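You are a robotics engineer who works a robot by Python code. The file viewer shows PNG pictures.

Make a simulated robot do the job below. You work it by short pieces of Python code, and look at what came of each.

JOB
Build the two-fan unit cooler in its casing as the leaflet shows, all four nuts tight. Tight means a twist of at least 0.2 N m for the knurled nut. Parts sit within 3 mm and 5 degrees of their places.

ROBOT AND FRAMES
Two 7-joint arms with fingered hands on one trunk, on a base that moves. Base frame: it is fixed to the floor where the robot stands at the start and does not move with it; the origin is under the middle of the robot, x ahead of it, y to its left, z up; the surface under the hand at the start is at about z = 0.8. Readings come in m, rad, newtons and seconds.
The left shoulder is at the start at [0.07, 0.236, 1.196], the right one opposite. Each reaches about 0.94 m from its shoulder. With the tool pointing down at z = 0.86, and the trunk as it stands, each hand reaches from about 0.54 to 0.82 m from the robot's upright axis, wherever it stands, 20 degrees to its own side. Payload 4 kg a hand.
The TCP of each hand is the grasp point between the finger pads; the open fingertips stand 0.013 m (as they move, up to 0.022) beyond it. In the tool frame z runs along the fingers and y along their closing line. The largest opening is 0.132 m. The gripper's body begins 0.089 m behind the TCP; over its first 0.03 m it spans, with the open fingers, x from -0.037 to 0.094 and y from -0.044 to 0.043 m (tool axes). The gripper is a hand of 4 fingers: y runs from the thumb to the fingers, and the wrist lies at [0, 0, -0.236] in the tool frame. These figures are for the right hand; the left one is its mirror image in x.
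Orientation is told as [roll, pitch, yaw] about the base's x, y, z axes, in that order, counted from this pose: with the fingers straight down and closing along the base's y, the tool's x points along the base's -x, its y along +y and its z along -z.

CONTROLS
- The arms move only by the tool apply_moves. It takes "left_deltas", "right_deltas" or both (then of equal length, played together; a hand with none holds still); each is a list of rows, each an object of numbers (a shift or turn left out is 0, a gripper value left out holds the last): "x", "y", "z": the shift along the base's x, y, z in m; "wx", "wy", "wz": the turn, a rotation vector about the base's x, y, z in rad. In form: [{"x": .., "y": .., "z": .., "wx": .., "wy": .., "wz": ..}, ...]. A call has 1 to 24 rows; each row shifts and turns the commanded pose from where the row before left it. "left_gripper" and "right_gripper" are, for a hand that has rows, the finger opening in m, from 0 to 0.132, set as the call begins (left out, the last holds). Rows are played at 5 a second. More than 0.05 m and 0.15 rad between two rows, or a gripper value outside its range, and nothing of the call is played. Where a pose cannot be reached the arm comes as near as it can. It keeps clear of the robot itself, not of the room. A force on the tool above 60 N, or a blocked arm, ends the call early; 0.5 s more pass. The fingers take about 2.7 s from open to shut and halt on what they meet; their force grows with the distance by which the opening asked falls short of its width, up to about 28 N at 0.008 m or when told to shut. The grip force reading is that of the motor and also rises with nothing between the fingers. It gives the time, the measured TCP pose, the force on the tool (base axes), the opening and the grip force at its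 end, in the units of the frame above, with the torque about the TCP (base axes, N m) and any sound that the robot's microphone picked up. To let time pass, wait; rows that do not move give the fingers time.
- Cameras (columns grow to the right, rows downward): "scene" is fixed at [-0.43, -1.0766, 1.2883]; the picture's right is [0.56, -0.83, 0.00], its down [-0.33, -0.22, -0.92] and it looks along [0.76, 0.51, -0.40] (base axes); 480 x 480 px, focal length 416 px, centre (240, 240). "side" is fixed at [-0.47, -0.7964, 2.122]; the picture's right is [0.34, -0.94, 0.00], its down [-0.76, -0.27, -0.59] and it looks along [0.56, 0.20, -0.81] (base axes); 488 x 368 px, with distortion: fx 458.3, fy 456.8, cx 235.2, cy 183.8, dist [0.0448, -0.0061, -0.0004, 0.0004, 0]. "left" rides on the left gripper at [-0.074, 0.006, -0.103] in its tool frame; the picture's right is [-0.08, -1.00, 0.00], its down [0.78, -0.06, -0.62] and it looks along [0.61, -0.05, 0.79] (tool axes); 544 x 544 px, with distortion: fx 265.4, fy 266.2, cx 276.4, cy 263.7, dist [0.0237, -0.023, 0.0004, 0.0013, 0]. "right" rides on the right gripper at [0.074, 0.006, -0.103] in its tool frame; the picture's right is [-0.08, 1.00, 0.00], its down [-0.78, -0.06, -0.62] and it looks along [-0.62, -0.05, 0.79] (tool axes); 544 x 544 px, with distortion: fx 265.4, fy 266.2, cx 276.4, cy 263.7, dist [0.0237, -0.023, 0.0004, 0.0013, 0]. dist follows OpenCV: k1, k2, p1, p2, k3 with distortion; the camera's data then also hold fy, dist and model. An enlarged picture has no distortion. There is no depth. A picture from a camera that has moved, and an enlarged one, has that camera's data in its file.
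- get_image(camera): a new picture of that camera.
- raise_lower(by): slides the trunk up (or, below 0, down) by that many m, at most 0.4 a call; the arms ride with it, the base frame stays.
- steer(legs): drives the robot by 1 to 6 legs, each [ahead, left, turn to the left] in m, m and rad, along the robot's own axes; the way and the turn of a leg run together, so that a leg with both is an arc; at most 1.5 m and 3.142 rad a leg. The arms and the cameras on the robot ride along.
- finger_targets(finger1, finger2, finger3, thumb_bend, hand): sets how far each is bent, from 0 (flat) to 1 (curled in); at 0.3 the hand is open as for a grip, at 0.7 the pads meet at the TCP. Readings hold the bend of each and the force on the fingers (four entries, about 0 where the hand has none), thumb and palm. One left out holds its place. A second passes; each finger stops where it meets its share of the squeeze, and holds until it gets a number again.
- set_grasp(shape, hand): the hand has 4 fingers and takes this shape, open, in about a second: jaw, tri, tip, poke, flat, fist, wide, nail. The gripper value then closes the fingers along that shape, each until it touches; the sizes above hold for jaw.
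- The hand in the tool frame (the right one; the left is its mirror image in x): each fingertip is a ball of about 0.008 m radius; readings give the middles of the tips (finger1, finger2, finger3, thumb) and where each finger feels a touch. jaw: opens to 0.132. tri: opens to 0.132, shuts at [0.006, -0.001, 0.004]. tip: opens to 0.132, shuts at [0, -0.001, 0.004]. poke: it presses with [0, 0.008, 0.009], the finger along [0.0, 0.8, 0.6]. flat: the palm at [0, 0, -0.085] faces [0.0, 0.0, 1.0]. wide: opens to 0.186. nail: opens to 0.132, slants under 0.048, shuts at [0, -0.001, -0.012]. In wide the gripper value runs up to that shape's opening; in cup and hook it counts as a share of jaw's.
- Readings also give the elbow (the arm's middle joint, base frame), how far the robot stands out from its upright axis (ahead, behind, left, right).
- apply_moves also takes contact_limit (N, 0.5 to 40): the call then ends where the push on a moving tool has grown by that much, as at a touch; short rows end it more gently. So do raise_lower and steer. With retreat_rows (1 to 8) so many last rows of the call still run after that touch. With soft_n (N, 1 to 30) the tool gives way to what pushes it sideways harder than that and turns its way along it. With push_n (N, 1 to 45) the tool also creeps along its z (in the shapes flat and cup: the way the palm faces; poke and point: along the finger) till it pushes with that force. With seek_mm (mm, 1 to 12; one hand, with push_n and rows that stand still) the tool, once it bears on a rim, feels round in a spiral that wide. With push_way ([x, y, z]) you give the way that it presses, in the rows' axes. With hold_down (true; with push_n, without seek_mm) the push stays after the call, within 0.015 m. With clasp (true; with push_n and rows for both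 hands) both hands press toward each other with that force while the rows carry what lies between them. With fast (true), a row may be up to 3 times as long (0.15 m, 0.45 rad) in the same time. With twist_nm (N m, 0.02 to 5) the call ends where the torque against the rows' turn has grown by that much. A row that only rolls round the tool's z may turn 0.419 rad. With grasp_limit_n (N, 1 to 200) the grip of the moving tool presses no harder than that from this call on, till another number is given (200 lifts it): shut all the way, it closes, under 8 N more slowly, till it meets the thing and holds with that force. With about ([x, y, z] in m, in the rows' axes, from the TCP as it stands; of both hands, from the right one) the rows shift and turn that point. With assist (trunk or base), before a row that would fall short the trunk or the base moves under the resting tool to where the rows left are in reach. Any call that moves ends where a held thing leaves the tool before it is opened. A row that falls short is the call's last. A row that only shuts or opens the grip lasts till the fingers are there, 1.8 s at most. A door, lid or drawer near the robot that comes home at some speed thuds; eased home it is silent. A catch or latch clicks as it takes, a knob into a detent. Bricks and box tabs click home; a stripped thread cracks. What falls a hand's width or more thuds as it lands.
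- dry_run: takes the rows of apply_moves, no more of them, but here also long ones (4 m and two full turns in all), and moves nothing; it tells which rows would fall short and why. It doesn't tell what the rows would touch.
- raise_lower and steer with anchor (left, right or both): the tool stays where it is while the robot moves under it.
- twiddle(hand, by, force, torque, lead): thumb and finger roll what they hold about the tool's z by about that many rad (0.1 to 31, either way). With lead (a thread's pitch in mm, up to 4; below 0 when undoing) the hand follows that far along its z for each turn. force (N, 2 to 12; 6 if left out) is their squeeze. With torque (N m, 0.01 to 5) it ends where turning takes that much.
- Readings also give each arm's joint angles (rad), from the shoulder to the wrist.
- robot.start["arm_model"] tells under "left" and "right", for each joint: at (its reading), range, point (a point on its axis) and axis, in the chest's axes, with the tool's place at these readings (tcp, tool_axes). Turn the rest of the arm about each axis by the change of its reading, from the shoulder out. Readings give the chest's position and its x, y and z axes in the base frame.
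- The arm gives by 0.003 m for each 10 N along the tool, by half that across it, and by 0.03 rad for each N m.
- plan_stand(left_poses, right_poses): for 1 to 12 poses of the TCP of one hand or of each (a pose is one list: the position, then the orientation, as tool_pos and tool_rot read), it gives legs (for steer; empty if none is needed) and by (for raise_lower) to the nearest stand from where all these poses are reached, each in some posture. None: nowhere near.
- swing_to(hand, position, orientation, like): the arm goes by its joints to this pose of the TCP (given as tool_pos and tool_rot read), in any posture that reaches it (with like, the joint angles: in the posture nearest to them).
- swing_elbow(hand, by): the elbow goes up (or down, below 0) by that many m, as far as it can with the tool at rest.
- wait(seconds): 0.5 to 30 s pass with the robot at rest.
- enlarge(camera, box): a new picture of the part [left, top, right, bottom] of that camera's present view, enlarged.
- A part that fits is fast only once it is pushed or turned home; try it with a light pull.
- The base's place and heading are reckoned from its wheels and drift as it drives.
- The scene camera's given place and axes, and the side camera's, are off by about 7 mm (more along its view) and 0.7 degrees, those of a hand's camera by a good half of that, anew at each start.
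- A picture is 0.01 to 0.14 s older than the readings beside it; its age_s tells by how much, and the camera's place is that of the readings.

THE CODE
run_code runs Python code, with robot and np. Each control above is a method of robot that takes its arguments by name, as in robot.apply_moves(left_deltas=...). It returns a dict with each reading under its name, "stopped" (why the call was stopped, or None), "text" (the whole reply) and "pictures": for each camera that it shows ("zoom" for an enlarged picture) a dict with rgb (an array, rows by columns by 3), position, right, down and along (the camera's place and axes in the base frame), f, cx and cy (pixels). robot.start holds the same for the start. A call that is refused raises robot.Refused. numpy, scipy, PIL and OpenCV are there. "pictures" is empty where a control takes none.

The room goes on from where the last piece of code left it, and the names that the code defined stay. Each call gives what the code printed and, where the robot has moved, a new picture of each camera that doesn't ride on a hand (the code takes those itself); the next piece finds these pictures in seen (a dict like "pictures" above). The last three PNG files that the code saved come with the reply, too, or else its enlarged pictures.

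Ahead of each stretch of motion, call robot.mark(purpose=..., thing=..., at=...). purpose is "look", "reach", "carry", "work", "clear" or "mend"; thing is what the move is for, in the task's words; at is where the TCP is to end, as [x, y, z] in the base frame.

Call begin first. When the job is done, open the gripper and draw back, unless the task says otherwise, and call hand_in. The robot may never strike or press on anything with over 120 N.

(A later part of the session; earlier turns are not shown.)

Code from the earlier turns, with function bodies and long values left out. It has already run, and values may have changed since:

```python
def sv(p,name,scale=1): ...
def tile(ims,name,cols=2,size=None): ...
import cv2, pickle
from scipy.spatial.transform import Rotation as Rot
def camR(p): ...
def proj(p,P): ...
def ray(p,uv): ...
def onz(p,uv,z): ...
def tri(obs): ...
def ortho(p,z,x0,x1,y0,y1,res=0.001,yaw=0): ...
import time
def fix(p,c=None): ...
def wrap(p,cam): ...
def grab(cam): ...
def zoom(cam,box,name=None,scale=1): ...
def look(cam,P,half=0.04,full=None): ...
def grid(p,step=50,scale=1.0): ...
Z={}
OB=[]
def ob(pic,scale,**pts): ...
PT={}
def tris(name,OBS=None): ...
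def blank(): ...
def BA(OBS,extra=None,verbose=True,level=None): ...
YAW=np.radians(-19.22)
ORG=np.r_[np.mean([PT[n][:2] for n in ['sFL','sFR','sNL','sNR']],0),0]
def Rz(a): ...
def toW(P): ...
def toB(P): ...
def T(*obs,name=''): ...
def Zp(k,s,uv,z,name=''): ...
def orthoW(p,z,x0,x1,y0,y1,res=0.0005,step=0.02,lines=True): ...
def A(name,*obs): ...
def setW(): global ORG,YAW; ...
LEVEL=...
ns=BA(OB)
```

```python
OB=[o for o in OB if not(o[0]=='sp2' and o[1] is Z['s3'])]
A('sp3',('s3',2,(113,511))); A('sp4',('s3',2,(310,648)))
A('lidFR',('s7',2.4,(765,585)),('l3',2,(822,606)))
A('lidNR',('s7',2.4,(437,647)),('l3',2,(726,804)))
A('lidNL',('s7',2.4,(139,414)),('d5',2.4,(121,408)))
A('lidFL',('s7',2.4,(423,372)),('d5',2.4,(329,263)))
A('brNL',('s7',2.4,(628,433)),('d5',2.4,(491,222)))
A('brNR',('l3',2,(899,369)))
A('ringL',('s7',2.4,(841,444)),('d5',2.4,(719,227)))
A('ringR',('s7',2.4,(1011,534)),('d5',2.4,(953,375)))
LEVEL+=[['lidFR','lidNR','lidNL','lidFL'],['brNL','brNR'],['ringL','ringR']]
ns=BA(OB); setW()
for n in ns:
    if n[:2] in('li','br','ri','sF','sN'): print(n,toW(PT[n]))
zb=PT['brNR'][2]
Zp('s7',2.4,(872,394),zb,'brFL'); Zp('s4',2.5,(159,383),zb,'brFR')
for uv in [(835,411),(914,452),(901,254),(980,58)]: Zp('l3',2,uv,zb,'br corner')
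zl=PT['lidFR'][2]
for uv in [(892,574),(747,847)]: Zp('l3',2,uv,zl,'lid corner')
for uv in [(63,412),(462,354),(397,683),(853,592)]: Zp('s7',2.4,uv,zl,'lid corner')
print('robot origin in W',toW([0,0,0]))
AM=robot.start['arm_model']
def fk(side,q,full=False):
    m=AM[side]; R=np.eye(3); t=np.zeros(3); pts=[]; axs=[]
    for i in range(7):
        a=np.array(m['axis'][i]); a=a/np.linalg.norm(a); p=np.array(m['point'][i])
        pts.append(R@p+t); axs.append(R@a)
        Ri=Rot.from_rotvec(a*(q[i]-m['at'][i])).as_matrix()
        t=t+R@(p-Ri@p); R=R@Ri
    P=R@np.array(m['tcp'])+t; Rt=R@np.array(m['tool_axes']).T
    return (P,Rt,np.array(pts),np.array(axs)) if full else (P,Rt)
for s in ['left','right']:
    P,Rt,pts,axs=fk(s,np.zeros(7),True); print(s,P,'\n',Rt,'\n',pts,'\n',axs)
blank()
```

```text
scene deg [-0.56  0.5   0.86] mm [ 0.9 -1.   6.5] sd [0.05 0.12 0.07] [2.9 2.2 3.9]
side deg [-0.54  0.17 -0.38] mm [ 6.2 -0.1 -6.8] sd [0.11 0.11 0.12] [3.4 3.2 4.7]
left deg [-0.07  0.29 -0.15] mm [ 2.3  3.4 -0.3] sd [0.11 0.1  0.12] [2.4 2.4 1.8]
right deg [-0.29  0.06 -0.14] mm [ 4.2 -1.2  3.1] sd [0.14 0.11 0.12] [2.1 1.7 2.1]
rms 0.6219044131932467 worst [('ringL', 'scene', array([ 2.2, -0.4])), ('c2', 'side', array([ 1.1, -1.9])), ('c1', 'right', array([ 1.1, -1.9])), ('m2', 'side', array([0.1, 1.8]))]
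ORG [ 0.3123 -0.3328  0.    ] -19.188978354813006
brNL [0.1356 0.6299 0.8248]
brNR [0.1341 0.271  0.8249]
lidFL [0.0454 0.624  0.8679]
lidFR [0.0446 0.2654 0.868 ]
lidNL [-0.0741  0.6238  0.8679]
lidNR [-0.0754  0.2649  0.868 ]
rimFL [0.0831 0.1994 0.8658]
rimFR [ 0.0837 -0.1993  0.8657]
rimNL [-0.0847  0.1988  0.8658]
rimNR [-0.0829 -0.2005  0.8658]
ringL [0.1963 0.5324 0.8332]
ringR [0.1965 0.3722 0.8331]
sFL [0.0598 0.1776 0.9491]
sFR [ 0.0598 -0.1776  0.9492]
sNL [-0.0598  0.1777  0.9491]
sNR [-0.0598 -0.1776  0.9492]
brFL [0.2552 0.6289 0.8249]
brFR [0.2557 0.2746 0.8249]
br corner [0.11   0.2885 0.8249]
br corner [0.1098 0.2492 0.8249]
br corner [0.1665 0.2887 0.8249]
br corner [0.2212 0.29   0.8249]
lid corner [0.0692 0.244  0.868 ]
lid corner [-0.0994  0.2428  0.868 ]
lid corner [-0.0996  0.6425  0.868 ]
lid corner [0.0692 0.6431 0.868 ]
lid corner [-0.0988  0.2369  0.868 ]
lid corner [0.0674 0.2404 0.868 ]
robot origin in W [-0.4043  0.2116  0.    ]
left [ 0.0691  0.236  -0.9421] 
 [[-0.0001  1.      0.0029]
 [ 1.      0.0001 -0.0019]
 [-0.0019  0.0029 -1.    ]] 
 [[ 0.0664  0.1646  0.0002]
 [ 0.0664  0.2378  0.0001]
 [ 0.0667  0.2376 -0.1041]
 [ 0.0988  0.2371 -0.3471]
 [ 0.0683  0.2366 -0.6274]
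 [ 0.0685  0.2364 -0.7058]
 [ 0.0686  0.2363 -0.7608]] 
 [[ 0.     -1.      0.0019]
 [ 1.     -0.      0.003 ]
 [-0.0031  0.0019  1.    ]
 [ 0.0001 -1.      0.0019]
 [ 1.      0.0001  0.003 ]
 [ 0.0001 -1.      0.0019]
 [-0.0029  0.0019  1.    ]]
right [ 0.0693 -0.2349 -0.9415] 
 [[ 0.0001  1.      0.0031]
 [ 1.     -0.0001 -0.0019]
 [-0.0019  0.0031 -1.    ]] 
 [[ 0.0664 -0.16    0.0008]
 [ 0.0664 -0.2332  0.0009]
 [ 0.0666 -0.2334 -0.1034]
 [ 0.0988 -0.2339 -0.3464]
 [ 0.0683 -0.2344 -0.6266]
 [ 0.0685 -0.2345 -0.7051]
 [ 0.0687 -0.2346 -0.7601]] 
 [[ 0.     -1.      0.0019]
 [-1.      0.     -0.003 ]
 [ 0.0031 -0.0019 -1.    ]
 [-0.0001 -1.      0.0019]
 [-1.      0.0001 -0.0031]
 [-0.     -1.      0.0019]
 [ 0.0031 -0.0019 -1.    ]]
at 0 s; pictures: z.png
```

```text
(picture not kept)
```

```python
R0T=np.diag([-1.,1,-1])
def rpy2R(r): return Rot.from_euler('xyz',r).as_matrix()@R0T
def R2rpy(R): return Rot.from_matrix(R@R0T.T).as_euler('xyz')
def skew(a): return np.array([[0,-a[2],a[1]],[a[2],0,-a[0]],[-a[1],a[0],0]])
_AM={s:dict(a=np.array(AM[s]['axis'])/np.linalg.norm(AM[s]['axis'],axis=1,keepdims=True),p=np.array(AM[s]['point']),at=np.array(AM[s]['at']),rg=np.array(AM[s]['range']),tcp=np.array(AM[s]['tcp']),Rt=np.array(AM[s]['tool_axes']).T) for s in AM}
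for s in _AM:
    _AM[s]['K']=[skew(a) for a in _AM[s]['a']]; _AM[s]['K2']=[k@k for k in _AM[s]['K']]
I3=np.eye(3)
def fk(side,q):
    m=_AM[side]; R=I3; t=np.zeros(3); pts=np.zeros((7,3)); axs=np.zeros((7,3)); d=q-m['at']; sn=np.sin(d); cs=1-np.cos(d)
    for i in range(7):
        p=m['p'][i]; pts[i]=R@p+t; axs[i]=R@m['a'][i]
        Ri=I3+sn[i]*m['K'][i]+cs[i]*m['K2'][i]; t=t+R@(p-Ri@p); R=R@Ri
    return R@m['tcp']+t,R@m['Rt'],pts,axs
def ik(side,P,R,q0,it=80,center=0.15):
    m=_AM[side]; q=np.array(q0,float); lo,hi=m['rg'].T; mid=(lo+hi)/2; half=(hi-lo)/2
    for k in range(it):
        p,Rt,pts,axs=fk(side,q); e=np.r_[P-p,0.3*Rot.from_matrix(R@Rt.T).as_rotvec()]
        J=np.r_[np.cross(axs,p-pts).T,0.3*axs.T]; Jp=J.T@np.linalg.inv(J@J.T+1e-4*np.eye(6))
        u=(q-mid)/half; g=-center*u**5*(1 if k<it-10 else 0); g[6]=0
        dq=Jp@e+(np.eye(7)-Jp@J)@g; n=np.abs(dq).max()
        if n>0.25: dq*=0.25/n
        q=np.clip(q+dq,lo,hi)
    p,Rt,pts,axs=fk(side,q)
    return q,np.linalg.norm(P-p)+0.3*np.linalg.norm(Rot.from_matrix(R@Rt.T).as_rotvec()),np.minimum(q-lo,hi-q),pts
r=robot.dry_run(right_deltas=[{'x':-0.38,'y':-0.35,'z':-0.15},{'z':-0.08},{'z':0.15},{'x':0.31,'y':0.65},{'z':-0.15}])
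print(r['text']); print({k:v for k,v in r.items() if k not in('text','pictures')})
pose=lambda P,yaw:list(toB(P))+[0,0,YAW+yaw]
r=robot.plan_stand(right_poses=[pose(p,0) for p in [(-0.065,-0.537,0.83),(0,0.176,0.83),(0.319,-0.06,0.83),(0.197,-0.54,0.83),(-0.06,0.178,0.96),(-0.06,-0.178,0.96)]],left_poses=[pose(p,0) for p in [(0.195,0.451,0.82),(-0.015,0.444,0.85),(0,0,0.9),(0.148,0.136,0.86)]])
print(r['text'])
blank()
```

```text
right hand would fall short: row 4, 5 (row 4: joint 4, 5 at its end (1 is at the shoulder); short by 0.313 m and 0.0 rad; another posture of the arm reaches the last pose; with assist the robot looks for a place from which the rows are in reach)
right fingertips at the last pose, as now bent (base frame): [[0.348, -0.093, 0.836], [0.371, -0.093, 0.836], [0.394, -0.093, 0.836], [0.371, -0.242, 0.837]]
{'stopped': None, 'right hand would fall short': 'row 4, 5 (row 4: joint 4, 5 at its end (1 is at the shoulder); short by 0.313 m and 0.0 rad; another posture of the arm reaches the last pose; with assist the robot looks for a place from which the rows are in reach)', 'right fingertips at the last pose, as now bent (base frame)': [[0.348, -0.093, 0.836], [0.371, -0.093, 0.836], [0.394, -0.093, 0.836], [0.371, -0.242, 0.837]]}
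legs: None
by: None
at 0 s; pictures: scene, side, z.png
```

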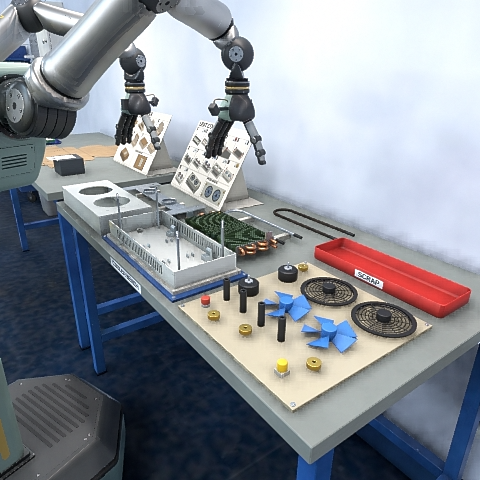

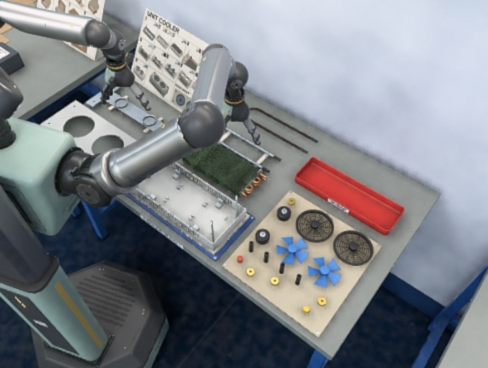

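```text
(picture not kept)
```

```python
QS={s:np.array(robot.start[s+'_joint angles']) for s in ['left','right']}
def best(side,P,R,seeds):
    b=None
    for q0 in seeds:
        q,e,mg,pts=ik(side,P,R,q0,it=45)
        sc=mg[:6].min() if e<0.002 else -e
        if b is None or sc>b[0]: b=(sc,q,mg,pts)
    return b
t=time.time()
seedsR=[QS['right'],np.array([2.285,0.3,1.948,1.564,-1.166,0.714,1.5]),np.array([0.8,1.0,0.8,1.5,-0.8,-0.8,0])]
for dz in [-0.25,-0.37,-0.5]:
    print('dz',dz,' y:',np.round(np.arange(0.3,-0.81,-0.1),1))
    for x in np.arange(0.8,0.15,-0.1):
        row=[]
        for y in np.arange(0.3,-0.81,-0.1):
            b=best('right',np.array([x,y,dz]),R0T,seedsR)
            row.append('%5.2f%d'%(b[0],np.argmin(b[2][:6])+1) if b[0]>=0 else '   .  ')
        print('x %.1f'%x,' '.join(row))
print(time.time()-t); blank()
```

```text
dz -0.25  y: [ 0.3  0.2  0.1 -0.  -0.1 -0.2 -0.3 -0.4 -0.5 -0.6 -0.7 -0.8]
x 0.8    .      .      .      .      .      .      .      .      .      .      .      .  
x 0.7    .      .      .      .    0.103  0.183  0.173  0.064  0.264    .      .      .  
x 0.6    .      .      .      .      .      .    0.062  0.272  0.343  0.153  0.154    .  
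x 0.5    .      .      .      .      .      .    0.132  0.252  0.402  0.393  0.251    .  
x 0.4    .      .      .      .      .    0.092  0.234  0.344  0.412  0.493  0.453  0.321
x 0.3    .      .      .      .      .      .      .    0.044  0.284  0.554  0.581  0.541
x 0.2    .      .      .      .      .      .      .      .    0.084  0.394  0.551  0.472
dz -0.37  y: [ 0.3  0.2  0.1 -0.  -0.1 -0.2 -0.3 -0.4 -0.5 -0.6 -0.7 -0.8]
x 0.8    .      .      .      .      .      .      .      .      .      .      .      .  
x 0.7    .      .      .      .    0.143  0.192  0.293  0.264  0.324    .      .      .  
x 0.6    .      .      .    0.135  0.165  0.155  0.125  0.272  0.375  0.224    .      .  
x 0.5    .      .      .      .      .      .    0.102  0.201  0.413  0.393  0.223    .  
x 0.4    .      .      .      .      .    0.022  0.232  0.414  0.542  0.585  0.401  0.043
x 0.3    .      .      .      .      .      .    0.014  0.144  0.354  0.585  0.575  0.531
x 0.2    .      .      .      .      .      .      .      .    0.174  0.462  0.583  0.645
dz -0.5  y: [ 0.3  0.2  0.1 -0.  -0.1 -0.2 -0.3 -0.4 -0.5 -0.6 -0.7 -0.8]
x 0.8    .      .      .      .      .      .      .      .      .      .      .      .  
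x 0.7    .      .      .      .    0.292  0.354  0.354  0.284    .      .      .      .  
x 0.6    .      .    0.052  0.115  0.105  0.105  0.102  0.322  0.365  0.354    .      .  
x 0.5    .      .    0.105  0.155  0.175  0.165  0.145  0.192  0.435  0.395  0.344    .  
x 0.4    .    0.012  0.105  0.145  0.145  0.125  0.115  0.172  0.393  0.393  0.353  0.174
x 0.3    .      .      .      .    0.062    .    0.065  0.252  0.555  0.635  0.495  0.424
x 0.2    .      .      .      .      .      .    0.043  0.214  0.404  0.674  0.802  0.715
21.47203493118286
at 0 s; pictures: z.png
```

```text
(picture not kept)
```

```python
def rotv(a,th):
    K=skew(np.array(a,float)); return I3+np.sin(th)[:,None,None]*K+(1-np.cos(th))[:,None,None]*(K@K)
rg=_AM['right']['rg']
def sample(N,tool=np.array([0,0,-1.]),seed=0):
    g=np.random.default_rng(seed); q=g.uniform(rg[:4,0],rg[:4,1],(N,4))
    R=rotv([0,-1,0],q[:,0])@rotv([-1,0,0],q[:,1])@rotv([0,0,-1],q[:,2])
    E=np.array([0.0664,-0.2332,0.001])+R@np.array([0.0314,0,-0.3474])
    R=R@rotv([0,-1,0],q[:,3]); W5=E+R@np.array([-0.0314,0,-0.2802])
    t=np.einsum('nji,j->ni',R,tool)   # tool dir in forearm frame
    out=[]
    # t = Rx(-q5) Ry(-q6) (0,0,-1) = Rx(-q5)(sin q6,0,-cos q6) = (s6, -c6 s5, -c6 c5)
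    for br in (1,-1):
        c6=br*np.hypot(t[:,1],t[:,2]); q6=np.arctan2(t[:,0],c6); q5=np.arctan2(-t[:,1]*br,-t[:,2]*br)
        ok=(np.abs(q5)<1.466)&(np.abs(q6)<2.007)
        d=np.einsum('nij,nj->ni',R[ok],np.c_[np.zeros(ok.sum()),-np.sin(q5[ok]),-np.cos(q5[ok])])
        P=W5[ok]+0.0785*d+0.2363*tool
        Q=np.c_[q[ok],q5[ok],q6[ok]]
        out.append((Q,P,E[ok]))
    return [np.concatenate(a) for a in zip(*out)]
t=time.time()
parts=[]
for sd in range(8):
    Q,P,E=sample(1000000,seed=sd); k=(P[:,0]>0.0)&(P[:,2]<0)&(P[:,2]>-0.7); parts.append((Q[k],P[k],E[k]))
SQ,SP,SE=[np.concatenate(a) for a in zip(*parts)]
SM=np.minimum(SQ-rg[:6,0],rg[:6,1]-SQ); SMm=SM.min(1)
print(len(SQ),time.time()-t, fk('right',np.r_[SQ[0],0])[0],SP[0])
def rmap(dz,sel=None):
    print('dz',dz,' y:',np.round(np.arange(0.3,-0.81,-0.1),1))
    k=np.abs(SP[:,2]-dz)<0.02
    if sel is not None: k&=sel
    P=SP[k]; M=SMm[k]; Qk=SQ[k]; Ek=SE[k]; A_=SM[k].argmin(1)
    for x in np.arange(0.8,0.15,-0.1):
        row=[]
        for y in np.arange(0.3,-0.81,-0.1):
            j=np.where((np.abs(P[:,0]-x)<0.02)&(np.abs(P[:,1]-y)<0.02))[0]
            if len(j)==0: row.append('    .   '); continue
            b=j[M[j].argmax()]; row.append('%4.2f%s%3d'%(M[b],'U' if Ek[b,2]>0.02 else ('o' if Ek[b,2]>-0.17 else 'd'),round(Ek[b,2]*100)))
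        print('x %.1f'%x,' '.join(row))
for dz in [-0.1,-0.2,-0.3,-0.4,-0.5,-0.6]: rmap(dz)
blank()
```

```text
1909498 25.97213625907898 [ 0.6378 -0.5198 -0.3605] [ 0.6367 -0.5193 -0.3626]
dz -0.1  y: [ 0.3  0.2  0.1 -0.  -0.1 -0.2 -0.3 -0.4 -0.5 -0.6 -0.7 -0.8]
x 0.8     .        .        .        .        .        .        .        .        .        .        .        .   
x 0.7     .        .        .    0.09U  6 0.02U  6     .    0.01U  8 0.09U  6 0.16U  6     .        .        .   
x 0.6     .        .    0.06U 20 0.30U 22 0.25U 23 0.21U 22 0.17U 21 0.28U 22 0.29U 20 0.14U 18 0.15U  5     .   
x 0.5     .        .    0.28U 25 0.43U 26 0.35U 25 0.26U 26 0.16U 23 0.25U 28 0.42U 25 0.47U 24 0.35U 18 0.15U  6
x 0.4     .    0.12U 24 0.39U 26 0.45U 28 0.37U 26 0.31U 26 0.22U 23 0.24U 24 0.35U 27 0.49U 26 0.47U 23 0.44U 15
x 0.3     .    0.17U 29 0.43U 28 0.36U 28 0.18U 29 0.08U 28 0.10U 23 0.19U 24 0.31U 30 0.45U 27 0.45U 25 0.40U 19
x 0.2     .    0.17U 30 0.38U 29 0.17U 25     .        .        .    0.01U 21 0.27U 29 0.47U 27 0.42U 26 0.31U 22
dz -0.2  y: [ 0.3  0.2  0.1 -0.  -0.1 -0.2 -0.3 -0.4 -0.5 -0.6 -0.7 -0.8]
x 0.8     .        .        .        .        .        .        .        .        .        .        .        .   
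x 0.7     .        .        .    0.12o -1 0.20U 11 0.19U 12 0.19U 12 0.16o  0 0.24o  0     .        .        .   
x 0.6     .        .    0.16U 13 0.33U 16 0.33U 17 0.29U 17 0.24U 15 0.32U 17 0.34U 18 0.24U 11 0.26o -1     .   
x 0.5     .    0.04U 12 0.29U 17 0.44U 20 0.39U 20 0.32U 18 0.23U 16 0.29U 19 0.44U 20 0.45U 19 0.40U 16 0.25o -1
x 0.4     .    0.10U 16 0.36U 20 0.48U 23 0.36U 21 0.27U 21 0.29U 20 0.35U 19 0.40U 25 0.57U 23 0.58U 20 0.50U 15
x 0.3     .    0.12U 19 0.38U 22 0.29U 21 0.07U 13     .        .    0.15U 17 0.35U 22 0.58U 24 0.58U 20 0.58U 15
x 0.2     .    0.06U 26 0.28U 24 0.08U 22     .        .        .        .    0.17U 21 0.48U 23 0.53U 21 0.51U 18
dz -0.3  y: [ 0.3  0.2  0.1 -0.  -0.1 -0.2 -0.3 -0.4 -0.5 -0.6 -0.7 -0.8]
x 0.8     .        .        .        .        .        .        .        .        .        .        .        .   
x 0.7     .        .        .    0.16o -6 0.26U  6 0.28U  6 0.26U  6 0.30o -9 0.35o -8     .        .        .   
x 0.6     .        .    0.16U  7 0.38U 11 0.37U 11 0.34U  9 0.31U 10 0.29U  9 0.39U 10 0.34U  8 0.33o -6     .   
x 0.5     .    0.02U  7 0.31U 10 0.44U 14 0.41U 13 0.35U 13 0.31U 10 0.34U 14 0.44U 14 0.46U 13 0.38U  7 0.34o -7
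x 0.4     .    0.09U  8 0.34U 14 0.49U 15 0.38U 16 0.29U 13 0.30U 12 0.43U 14 0.49U 14 0.55U 16 0.52U 14 0.43U  7
x 0.3     .    0.05U  4 0.31U 13 0.29U 15 0.08U  7     .    0.01U  6 0.16U 13 0.37U 17 0.60U 17 0.62U 17 0.61U 10
x 0.2     .        .    0.18U 15 0.09U 15     .        .        .        .    0.18U 12 0.49U 20 0.67U 16 0.63U 14
dz -0.4  y: [ 0.3  0.2  0.1 -0.  -0.1 -0.2 -0.3 -0.4 -0.5 -0.6 -0.7 -0.8]
x 0.8     .        .        .        .        .        .        .        .        .        .        .        .   
x 0.7     .        .        .    0.17o-13 0.30o-10 0.38o-14 0.40o-16 0.39o-15 0.42o-12     .        .        .   
x 0.6     .        .    0.14o  1 0.40U  3 0.39U  3 0.39U  2 0.38U  3 0.36U  2 0.40U  3 0.42o-14 0.15o -8     .   
x 0.5     .    0.02o -3 0.29U  2 0.44U  4 0.41U  5 0.40U  4 0.37U  3 0.37o  2 0.42U  6 0.42U  2 0.45o-14 0.30o-11
x 0.4     .    0.07o -4 0.30U  5 0.46U  7 0.41U  4 0.39U  4 0.34U  2 0.40U 13 0.58U 10 0.61U  9 0.45U  4 0.43o-14
x 0.3     .    0.03o -3 0.24o  0 0.35U  3 0.21o  1 0.13o  0 0.16o  0 0.29U  3 0.49U  6 0.67U  9 0.70U  8 0.70U  7
x 0.2     .        .    0.14o -2 0.21o  0 0.02o  1     .        .    0.08U  7 0.31U  8 0.59U  9 0.65U  8 0.78U  4
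dz -0.5  y: [ 0.3  0.2  0.1 -0.  -0.1 -0.2 -0.3 -0.4 -0.5 -0.6 -0.7 -0.8]
x 0.8     .        .        .        .        .        .        .        .        .        .        .        .   
x 0.7     .        .        .    0.14d-18 0.36o-17 0.48d-18 0.54d-19 0.54d-19 0.14o-12     .        .        .   
x 0.6     .        .    0.11o-15 0.39o -6 0.44o -6 0.45o -4 0.47o -5 0.47o -6 0.49d-18 0.54d-20     .        .   
x 0.5     .        .    0.25o -4 0.42o -6 0.43o -6 0.46o -4 0.47o -4 0.48o -5 0.50o -4 0.50o -5 0.57d-20     .   
x 0.4     .    0.10d-30 0.31o -8 0.44o -5 0.44o -5 0.44o -5 0.47o -5 0.49o -3 0.50o -4 0.55o -4 0.54o -5 0.52d-20
x 0.3     .    0.20d-33 0.26o-10 0.40o -7 0.39o -7 0.37o -7 0.39o -8 0.51o -3 0.62o  0 0.78U  5 0.76U  2 0.61o -6
x 0.2     .    0.20d-33 0.16o-12 0.31o -8 0.27o-11 0.16o -7 0.20o-11 0.31o -1 0.52o  0 0.77o  2 0.88o  1 0.94o -1
dz -0.6  y: [ 0.3  0.2  0.1 -0.  -0.1 -0.2 -0.3 -0.4 -0.5 -0.6 -0.7 -0.8]
x 0.8     .        .        .        .        .        .        .        .        .        .        .        .   
x 0.7     .        .        .        .        .    0.16d-17     .        .        .        .        .        .   
x 0.6     .        .    0.02d-20 0.30d-22 0.47o-12 0.55d-28 0.62d-25 0.71d-27 0.62d-25     .        .        .   
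x 0.5     .        .    0.24d-25 0.46o-12 0.53o-13 0.55o-13 0.59o-12 0.62o-11 0.63o-11 0.68d-27 0.29d-20     .   
x 0.4     .    0.08d-25 0.31o-16 0.46o-11 0.51o-13 0.54o-12 0.61o-12 0.66o-11 0.70o -9 0.72o-10 0.69d-26     .   
x 0.3     .    0.18d-32 0.38d-35 0.43o-17 0.50o-17 0.55o-17 0.63o-13 0.72o-10 0.83o -7 0.85o -8 0.83o-10 0.58d-24
x 0.2     .    0.22d-33 0.39d-35 0.47d-34 0.50d-31 0.49d-21 0.50d-19 0.61o-14 0.75o -6 1.00o -4 1.05o -6 0.76o -9
at 0 s; pictures: z.png
```

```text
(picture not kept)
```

```python
ST=robot.start
PR=np.array(ST['right_tool_pos']); PL=np.array(ST['left_tool_pos'])
Z['h1']=look('scene',PR+[0,0,0.09],0.14); Z['h2']=look('scene',PL+[0,0,0.09],0.14); Z['h3']=look('side',PL+[0,0,0.07],0.16)
def drawpts(p,pts,scale=1,col=(255,0,0),im=None,r=3):
    im=grid(p,scale=scale) if im is None else im
    for uv in proj(fix(p),pts)*scale:
        if np.abs(uv).max()<1e4: cv2.drawMarker(im,(int(round(uv[0]-0.5)),int(round(uv[1]-0.5))),col,cv2.MARKER_CROSS,2*r+1,1)
    return im
def tips(st,s): return np.array(st[s+'_tool_pos'])+np.array(st[s+'_fingertips'])@rpy2R(st[s+'_tool_rot']).T
sv(drawpts(Z['h1'],np.r_[tips(ST,'right'),[PR]],2),'a.png'); sv(drawpts(Z['h2'],np.r_[tips(ST,'left'),[PL]],2),'b.png'); sv(drawpts(Z['h3'],np.r_[tips(ST,'left'),[PL]],2),'c.png')
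```

```text
at 0 s; pictures: a.png, b.png, c.png
```

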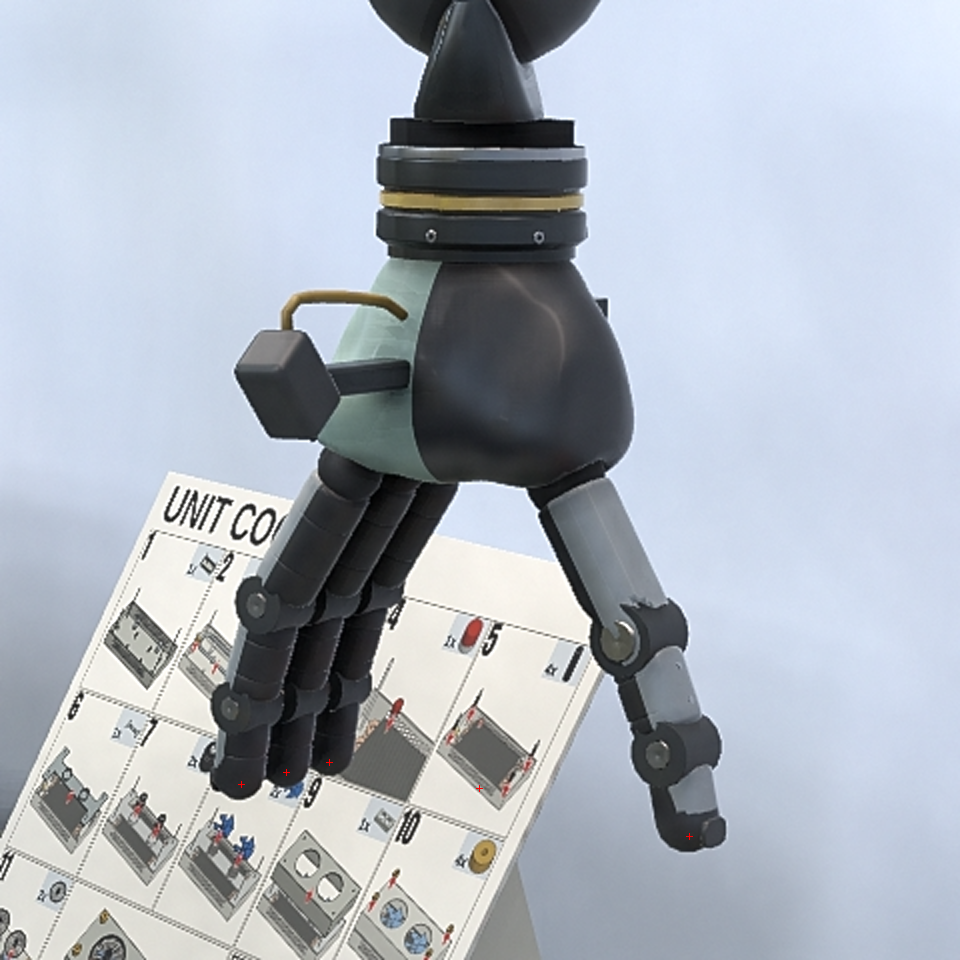

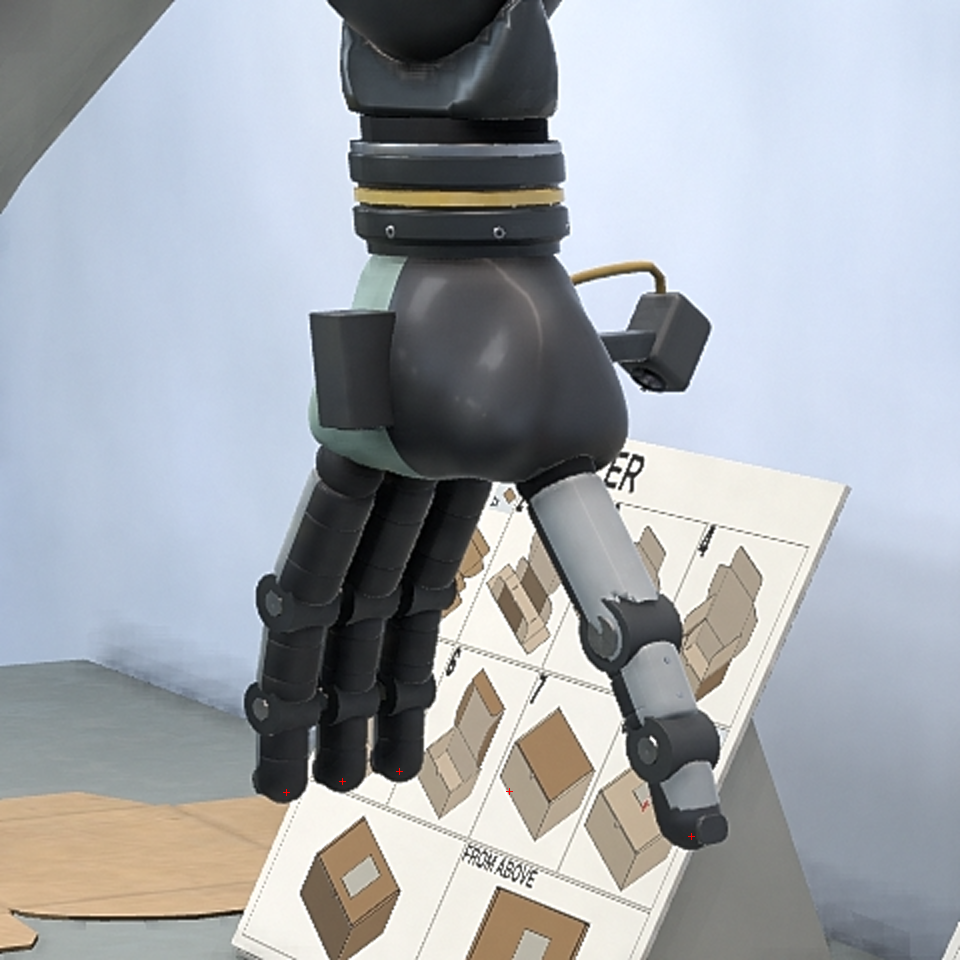

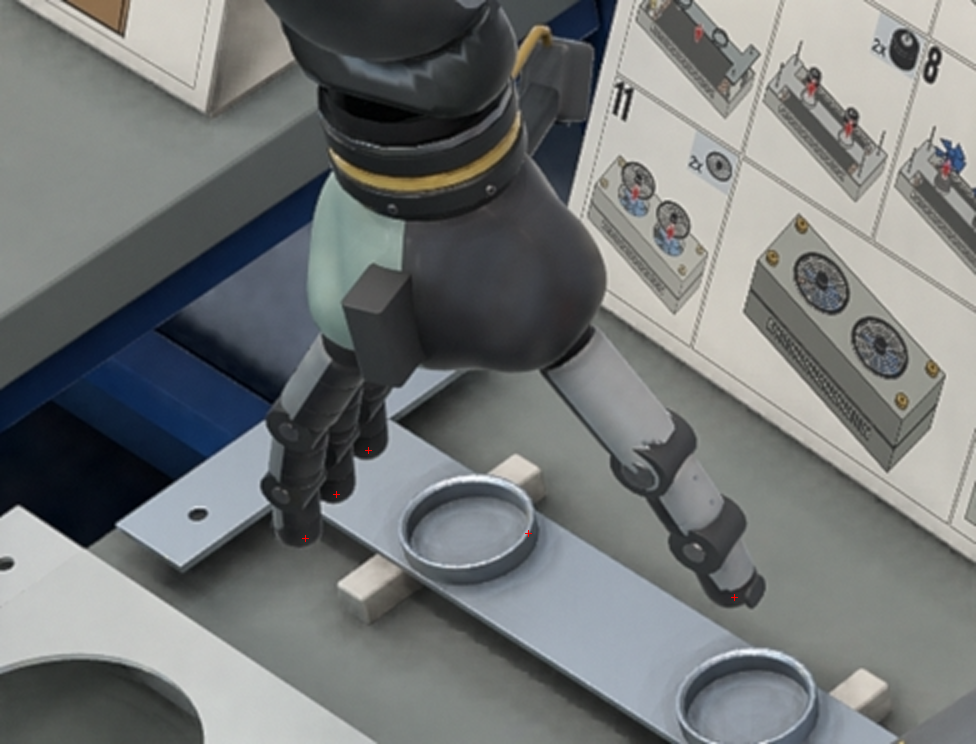

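```python
def onplane(p,uv,P0,n):
    p=fix(p); v=ray(p,uv)[0]; t=((np.array(P0)-p['position'])@n)/(v@n); return p['position']+t*v
RR=rpy2R(ST['right_tool_rot'])
for nm,uv,x in [('th1',(620,640),0.012),('th2',(657,755),0.011),('f1',(256,604),0.034),('f2',(230,709),0.033),('thbase',(567,490),0),('thtip',(682,828),0),('ftip',(238,776),0.023),('fbase',(347,470),0.023),('nail',(714,830),0)]:
    X=onplane(Z['h1'],np.array(uv)/2,PR+RR@[x,0,0],RR[:,0]); print(nm,(X-PR)@RR)
ims=[]
TZ=[]
for cam,s,k in [('scene','right',0),('scene','right',3),('scene','left',0),('scene','left',3),('side','left',0),('side','left',3),('side','right',3),('right','right',0),('right','right',3),('left','left',0),('left','left',3),('right','right',2)]:
    P=tips(ST,s)[k]; p=look(cam,P,0.02 if cam in('left','right') else 0.022); TZ.append((cam,s,k,p))
    im=grid(p,scale=380/p['rgb'].shape[1]); sc=380/p['rgb'].shape[1]
    q=fix(p); uv=proj(q,P)[0]*sc; rr=0.008*q['f']/((P-q['position'])@q['along'])*sc
    cv2.circle(im,(int(uv[0]*16),int(uv[1]*16)),int(rr*16),(255,0,0),1,cv2.LINE_AA,4)
    ims.append(np.clip(255*(im/255.)**0.6,0,255))
tile(ims,'a.png',4)
```

```text
th1 [ 0.012  -0.0567 -0.0516]
th2 [ 0.011  -0.0697 -0.0203]
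f1 [ 0.034   0.0582 -0.053 ]
f2 [ 0.033   0.0696 -0.0206]
thbase [ 0.     -0.0296 -0.0898]
thtip [ 0.     -0.0721  0.0024]
ftip [0.023 0.075 0.002]
fbase [ 0.023   0.0323 -0.0926]
nail [ 0.     -0.083   0.0015]
at 0 s; pictures: a.png
```

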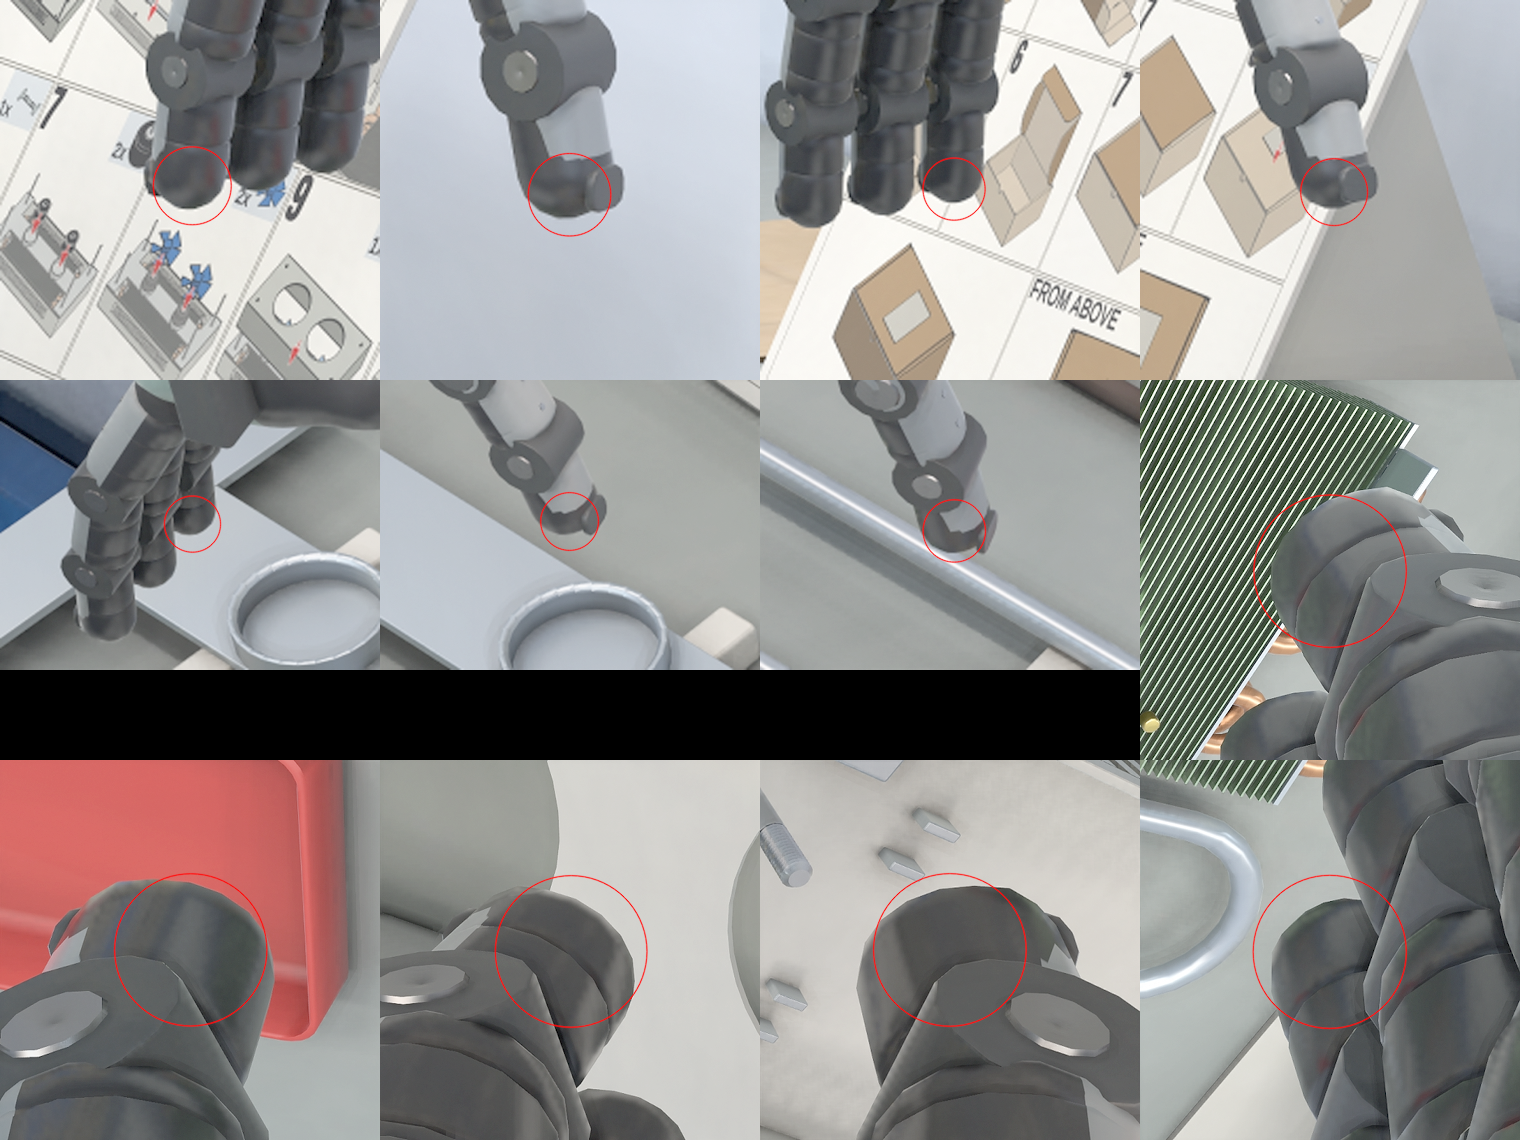

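```python
def crop(p,P,half,size=500,gam=1.0):
    q=fix(p); uv=proj(q,P)[0]; d=(np.array(P)-q['position'])@q['along']; h=half*q['f']/d; s=size/(2*h)
    M=np.array([[s,0,size/2-s*uv[0]+0.5*s-0.5],[0,s,size/2-s*uv[1]+0.5*s-0.5]])
    im=cv2.warpAffine(np.asarray(p['rgb']).astype(np.uint8),M,(size,size),flags=cv2.INTER_CUBIC)
    if gam!=1: im=(255*(im/255.)**gam).astype(np.uint8)
    r=dict(p); r['rgb']=im; r['f']=p['f']*s; r['cx']=size/2+s*(p['cx']-uv[0]); r['cy']=size/2+s*(p['cy']-uv[1]); r.pop('fy',None)
    return r
def view(cam,Pw,half,size=500,gam=1.0):
    P=toB(Pw); return crop(look(cam,P,half*1.25),P,half,size,gam)
def poly(p,im,Pw,col=(255,0,0),closed=False):
    uv=(proj(fix(p),toB(Pw))-0.5)*16
    if np.abs(uv).max()<1e6: cv2.polylines(im,[uv.astype(np.int32)],closed,col,1,cv2.LINE_AA,4)
def circ(c,r,n=48):
    a=np.linspace(0,2*np.pi,n); return np.array(c)+np.c_[r*np.cos(a),r*np.sin(a),0*a]
def over(p,curves,col=(255,0,0)):
    im=np.ascontiguousarray(p['rgb']).copy()
    for c in curves: poly(p,im,c,col)
    return im
V={}
V['dr_s']=view('scene',(0,0.176,0.825),0.022); V['dr_l']=view('left',(0,0.176,0.825),0.022); V['dr_d']=view('side',(0,0.176,0.825),0.03)
V['pl_s']=view('scene',(-0.0655,-0.539,0.826),0.022); V['cap_s']=view('scene',(-0.056,-0.284,0.825),0.022); V['th']=view('left',(0.06,0.178,0.94),0.012)
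ims=[over(V[k],[circ((0,0.176,0.8255),0.009)]) if k[:2]=='dr' else V[k] for k in V]
tile(ims,'a.png',3)
```

```text
at 0 s; pictures: a.png
```

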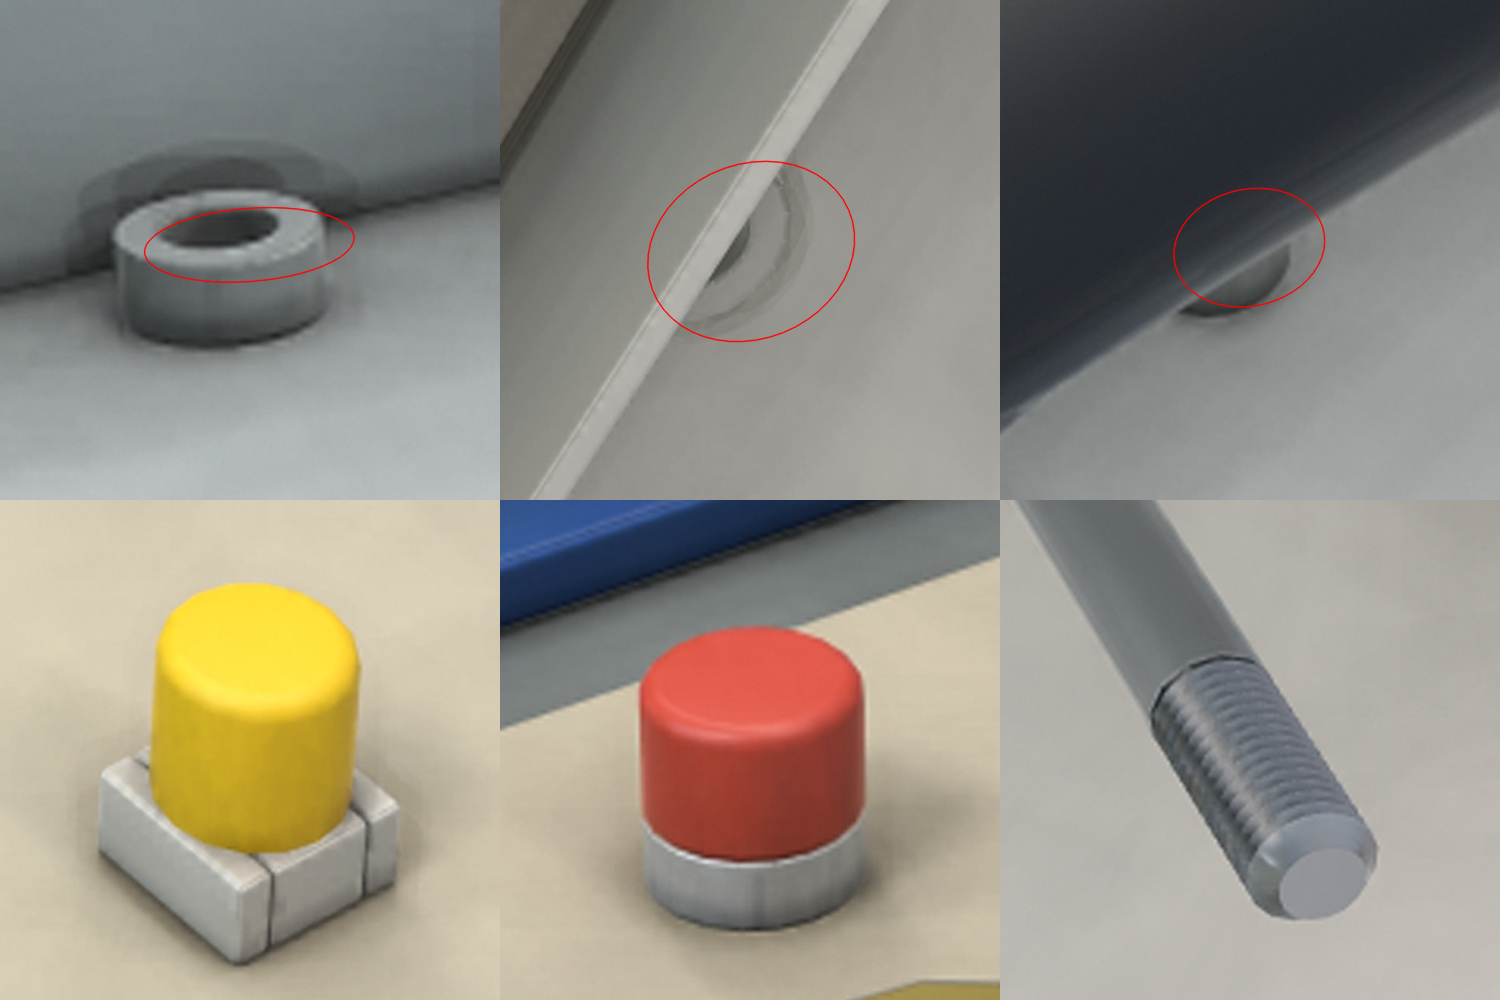

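```python
X=onplane(V['dr_s'],(220,227),toB((0,0,0)),Rz(YAW)[:,0]); print('drain',toW(X))
def RW(yaw,lean=(0,0)):
    # yaw in deg (bench frame); lean=(lx,ly) deg: the wrist leans toward +x / +y of the bench
    return Rot.from_rotvec(np.radians([-lean[1],lean[0],0])).as_matrix()@Rz(np.radians(yaw))@R0T
QA=np.array([1.6,0.5,-1.4,1.5,-0.9,0.5,0])
def chk(stand,side,P,R,cz,q0=QA):
    x0,y0,h=stand; Rh=Rz(np.radians(h))
    Pc=Rh.T@(np.array(P)-[x0,y0,cz]); Rc=Rh.T@R
    sv_=_AM[side]['rg'][6].copy(); _AM[side]['rg'][6]=[-9,9]
    q,e,mg,pts=ik(side,Pc,Rc,q0,it=90); _AM[side]['rg'][6]=sv_
    q[6]=(q[6]+np.pi)%(2*np.pi)-np.pi
    return q,e,mg,pts
KP=[('plug','right',(-0.0655,-0.539,0.835),RW(82,(0,-12)),1.36),('drain','right',(0,0.182,0.845),RW(82,(0,-12)),1.36),('drain up','right',(0,0.1,0.98),RW(82,(0,-12)),1.36),
('heater','right',(0.319,0,0.83),RW(90),1.3),('heater in','right',(0,0,0.83),RW(90),1.3),('heater mid','right',(0,0,0.9),RW(90),1.3),
('tabR','right',(0.24,-0.136,0.865),RW(0),1.36),('tabR2','right',(0.046,-0.136,0.92),RW(0),1.36),
('tabL','left',(0.148,0.136,0.865),RW(0),1.36),('tabL2','left',(-0.046,0.136,0.92),RW(0),1.36),
('sNL','right',(-0.06,0.178,1.0),RW(45),1.45),('sFL','right',(0.06,0.178,1.0),RW(45),1.45),('sNR','right',(-0.06,-0.178,1.0),RW(45),1.45),('sp4','right',(-0.005,-0.467,0.86),RW(45),1.45),
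('nut3','right',(-0.012,-0.5575,0.825),RW(45),1.4),('nut4','right',(0.229,-0.284,0.825),RW(45),1.4),('fan2','right',(0.074,-0.512,0.835),RW(45),1.4),('g2','right',(0.197,-0.54,0.835),RW(45),1.3),('g2 in','right',(0,-0.08,0.97),RW(45),1.3),
('bridge','left',(0.195,0.451,0.83),RW(-90),1.4),('bridge in','left',(0,0,0.96),RW(-90),1.4),('lid','left',(-0.015,0.444,0.86),RW(-90),1.45),('lid up','left',(-0.015,0.444,1.02),RW(-90),1.45),('lid in','left',(0,0,1.02),RW(-90),1.45)]
for stand in [(-0.40,0.10,0),(-0.42,0.10,8)]:
    print(stand)
    for n,s,P,R,cz in KP:
        q,e,mg,pts=chk(stand,s,P,R,cz); print('%-10s'%n,'e %.4f'%e,'m %.2f j%d'%(mg[:6].min(),mg[:6].argmin()+1),np.round(q,2),'elbow',np.round(pts[3],2))
blank()
```

```text
drain [0.     0.1824 0.8251]
(-0.4, 0.1, 0)
plug       e 0.0000 m 0.47 j5 [ 0.81  1.4  -1.45  1.12 -0.99  0.36 -1.68] elbow [ 0.13 -0.57 -0.06]
drain      e 0.0000 m 0.37 j5 [ 1.18  0.15 -1.77  1.6  -1.1  -0.35 -0.08] elbow [ 0.39 -0.26 -0.14]
drain up   e 0.0000 m 0.37 j5 [ 1.6   0.39 -1.86  2.03 -1.09 -0.1   0.18] elbow [ 0.4  -0.34  0.  ]
heater     e 0.2547 m 0.00 j3 [ 1.41 -0.21 -2.57  0.28 -0.45  1.09 -0.23] elbow [ 0.39 -0.14 -0.08]
heater in  e 0.0000 m 0.29 j5 [ 1.46  0.45 -1.97  1.95 -1.18 -0.25 -0.11] elbow [ 0.39 -0.36 -0.05]
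heater mid e 0.0000 m 0.29 j5 [ 1.68  0.45 -2.01  2.08 -1.18 -0.1   0.02] elbow [ 0.39 -0.36  0.02]
tabR       e 0.0000 m 0.26 j5 [ 1.34  0.36 -1.79  0.83 -1.21  0.04  0.5 ] elbow [ 0.39 -0.33 -0.08]
tabR2      e 0.0000 m 0.25 j5 [ 1.5   0.82 -1.91  1.93 -1.22 -0.17  1.08] elbow [ 0.32 -0.47 -0.03]
tabL       e 0.0000 m 0.28 j5 [ 1.38  0.14 -1.88  1.2  -1.19 -0.05 -2.06] elbow [ 0.41  0.26 -0.07]
tabL2      e 0.0000 m 0.30 j5 [ 1.57  0.22 -2.02  2.04 -1.16 -0.19 -1.37] elbow [ 0.41  0.29 -0.01]
sNL        e 0.0000 m 0.29 j5 [ 1.53 -0.1  -1.98  1.79 -1.18 -0.13  1.08] elbow [ 0.41 -0.17 -0.03]
sFL        e 0.0000 m 0.27 j5 [ 1.51 -0.07 -1.95  1.41 -1.19 -0.    0.71] elbow [ 0.41 -0.18 -0.03]
sNR        e 0.0000 m 0.21 j5 [ 1.34  1.1  -1.84  2.24 -1.26 -0.36  0.31] elbow [ 0.25 -0.53 -0.05]
sp4        e 0.0000 m 0.55 j5 [ 0.76  1.22 -1.41  1.25 -0.92 -0.06 -0.8 ] elbow [ 0.17 -0.55 -0.1 ]
nut3       e 0.0000 m 0.52 j5 [ 0.81  1.2  -1.44  0.95 -0.94  0.12 -1.02] elbow [ 0.18 -0.55 -0.1 ]
nut4       e 0.0000 m 0.34 j4 [ 1.2   0.34 -2.05  0.38 -0.98  0.39 -0.55] elbow [ 0.37 -0.32 -0.13]
fan2       e 0.0000 m 0.43 j5 [ 1.    0.99 -1.54  0.76 -1.04  0.11 -1.  ] elbow [ 0.25 -0.51 -0.11]
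g2         e 0.1610 m 0.00 j3 [ 1.27  0.61 -2.57  0.13 -0.31  1.17 -0.16] elbow [ 0.34 -0.42 -0.11]
g2 in      e 0.0000 m 0.23 j5 [ 1.88  0.72 -2.02  2.24 -1.24  0.04  0.69] elbow [ 0.34 -0.44  0.08]
bridge     e 0.0000 m 0.33 j5 [ 1.12  0.57 -1.56  0.82 -1.14 -0.12  1.79] elbow [ 0.34  0.4  -0.14]
bridge in  e 0.0000 m 0.26 j2 [ 1.54 -0.14 -1.96  1.56 -1.19 -0.02 -3.01] elbow [ 0.41  0.16 -0.02]
lid        e 0.0000 m 0.44 j5 [ 0.79  1.05 -1.46  1.72 -1.03 -0.44  2.1 ] elbow [ 0.21  0.52 -0.14]
lid up     e 0.0000 m 0.19 j5 [ 1.4   1.21 -1.78  2.1  -1.28 -0.23  2.43] elbow [ 0.21  0.55 -0.03]
lid in     e 0.0000 m 0.26 j2 [ 1.57 -0.14 -1.96  1.58 -1.18  0.   -2.99] elbow [ 0.41  0.16 -0.01]
(-0.42, 0.1, 8)
plug       e 0.0000 m 0.66 j5 [ 0.56  1.53 -1.4   1.15 -0.81  0.48 -1.57] elbow [ 0.1  -0.58 -0.03]
drain      e 0.0000 m 0.38 j5 [ 1.18  0.32 -1.74  1.66 -1.08 -0.36 -0.05] elbow [ 0.38 -0.31 -0.13]
drain up   e 0.0000 m 0.35 j5 [ 1.59  0.57 -1.85  2.09 -1.12 -0.13  0.19] elbow [ 0.38 -0.39 -0.  ]
heater     e 0.1355 m 0.00 j3 [ 1.41 -0.06 -2.57  0.32 -0.69  0.96 -0.46] elbow [ 0.4  -0.2  -0.08]
heater in  e 0.0000 m 0.27 j5 [ 1.43  0.63 -1.94  2.   -1.19 -0.28 -0.1 ] elbow [ 0.36 -0.42 -0.05]
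heater mid e 0.0000 m 0.26 j5 [ 1.66  0.64 -2.    2.13 -1.21 -0.13  0.02] elbow [ 0.36 -0.42  0.02]
tabR       e 0.0000 m 0.27 j5 [ 1.33  0.56 -1.77  0.93 -1.19  0.03  0.54] elbow [ 0.37 -0.39 -0.08]
tabR2      e 0.0000 m 0.23 j5 [ 1.45  1.02 -1.85  1.97 -1.24 -0.2   1.07] elbow [ 0.27 -0.51 -0.03]
tabL       e 0.0000 m 0.23 j5 [ 1.33 -0.14 -1.85  0.81 -1.23 -0.   -2.3 ] elbow [ 0.39  0.16 -0.09]
tabL2      e 0.0000 m 0.31 j5 [ 1.57  0.08 -2.    1.87 -1.16 -0.12 -1.52] elbow [ 0.41  0.24 -0.01]
sNL        e 0.0000 m 0.30 j5 [ 1.54  0.06 -2.    1.85 -1.16 -0.14  1.12] elbow [ 0.41 -0.23 -0.02]
sFL        e 0.0000 m 0.29 j5 [ 1.52  0.1  -1.95  1.49 -1.18 -0.02  0.75] elbow [ 0.41 -0.24 -0.03]
sNR        e 0.0000 m 0.21 j5 [ 1.19  1.29 -1.69  2.27 -1.26 -0.38  0.28] elbow [ 0.18 -0.56 -0.05]
sp4        e 0.0000 m 0.66 j5 [ 0.61  1.35 -1.37  1.28 -0.81  0.02 -0.73] elbow [ 0.13 -0.57 -0.08]
nut3       e 0.0000 m 0.63 j5 [ 0.64  1.33 -1.39  0.97 -0.84  0.22 -0.94] elbow [ 0.14 -0.56 -0.09]
nut4       e 0.0000 m 0.41 j5 [ 1.14  0.56 -1.76  0.45 -1.06  0.2  -0.67] elbow [ 0.35 -0.39 -0.13]
fan2       e 0.0000 m 0.48 j5 [ 0.89  1.14 -1.49  0.79 -0.99  0.17 -0.96] elbow [ 0.2  -0.54 -0.1 ]
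g2         e 0.1008 m 0.00 j3 [ 1.19  0.75 -2.57  0.1  -0.35  1.17 -0.22] elbow [ 0.3  -0.46 -0.12]
g2 in      e 0.0000 m 0.17 j5 [ 1.88  0.91 -2.02  2.28 -1.29  0.02  0.69] elbow [ 0.29 -0.49  0.06]
bridge     e 0.0000 m 0.24 j3 [ 1.24  0.1  -2.32  0.36 -0.9   0.54  2.01] elbow [ 0.39  0.25 -0.13]
bridge in  e 0.0000 m 0.11 j2 [ 1.5  -0.3  -1.93  1.34 -1.23  0.02  3.08] elbow [ 0.39  0.11 -0.03]
lid        e 0.0000 m 0.38 j5 [ 0.96  0.82 -1.57  1.55 -1.09 -0.39  2.06] elbow [ 0.28  0.47 -0.15]
lid up     e 0.0000 m 0.23 j5 [ 1.52  0.94 -1.9   1.93 -1.24 -0.15  2.4 ] elbow [ 0.3   0.5  -0.02]
lid in     e 0.0000 m 0.11 j2 [ 1.54 -0.3  -1.93  1.36 -1.22  0.04  3.1 ] elbow [ 0.39  0.11 -0.02]
at 0 s; pictures: z.png
```

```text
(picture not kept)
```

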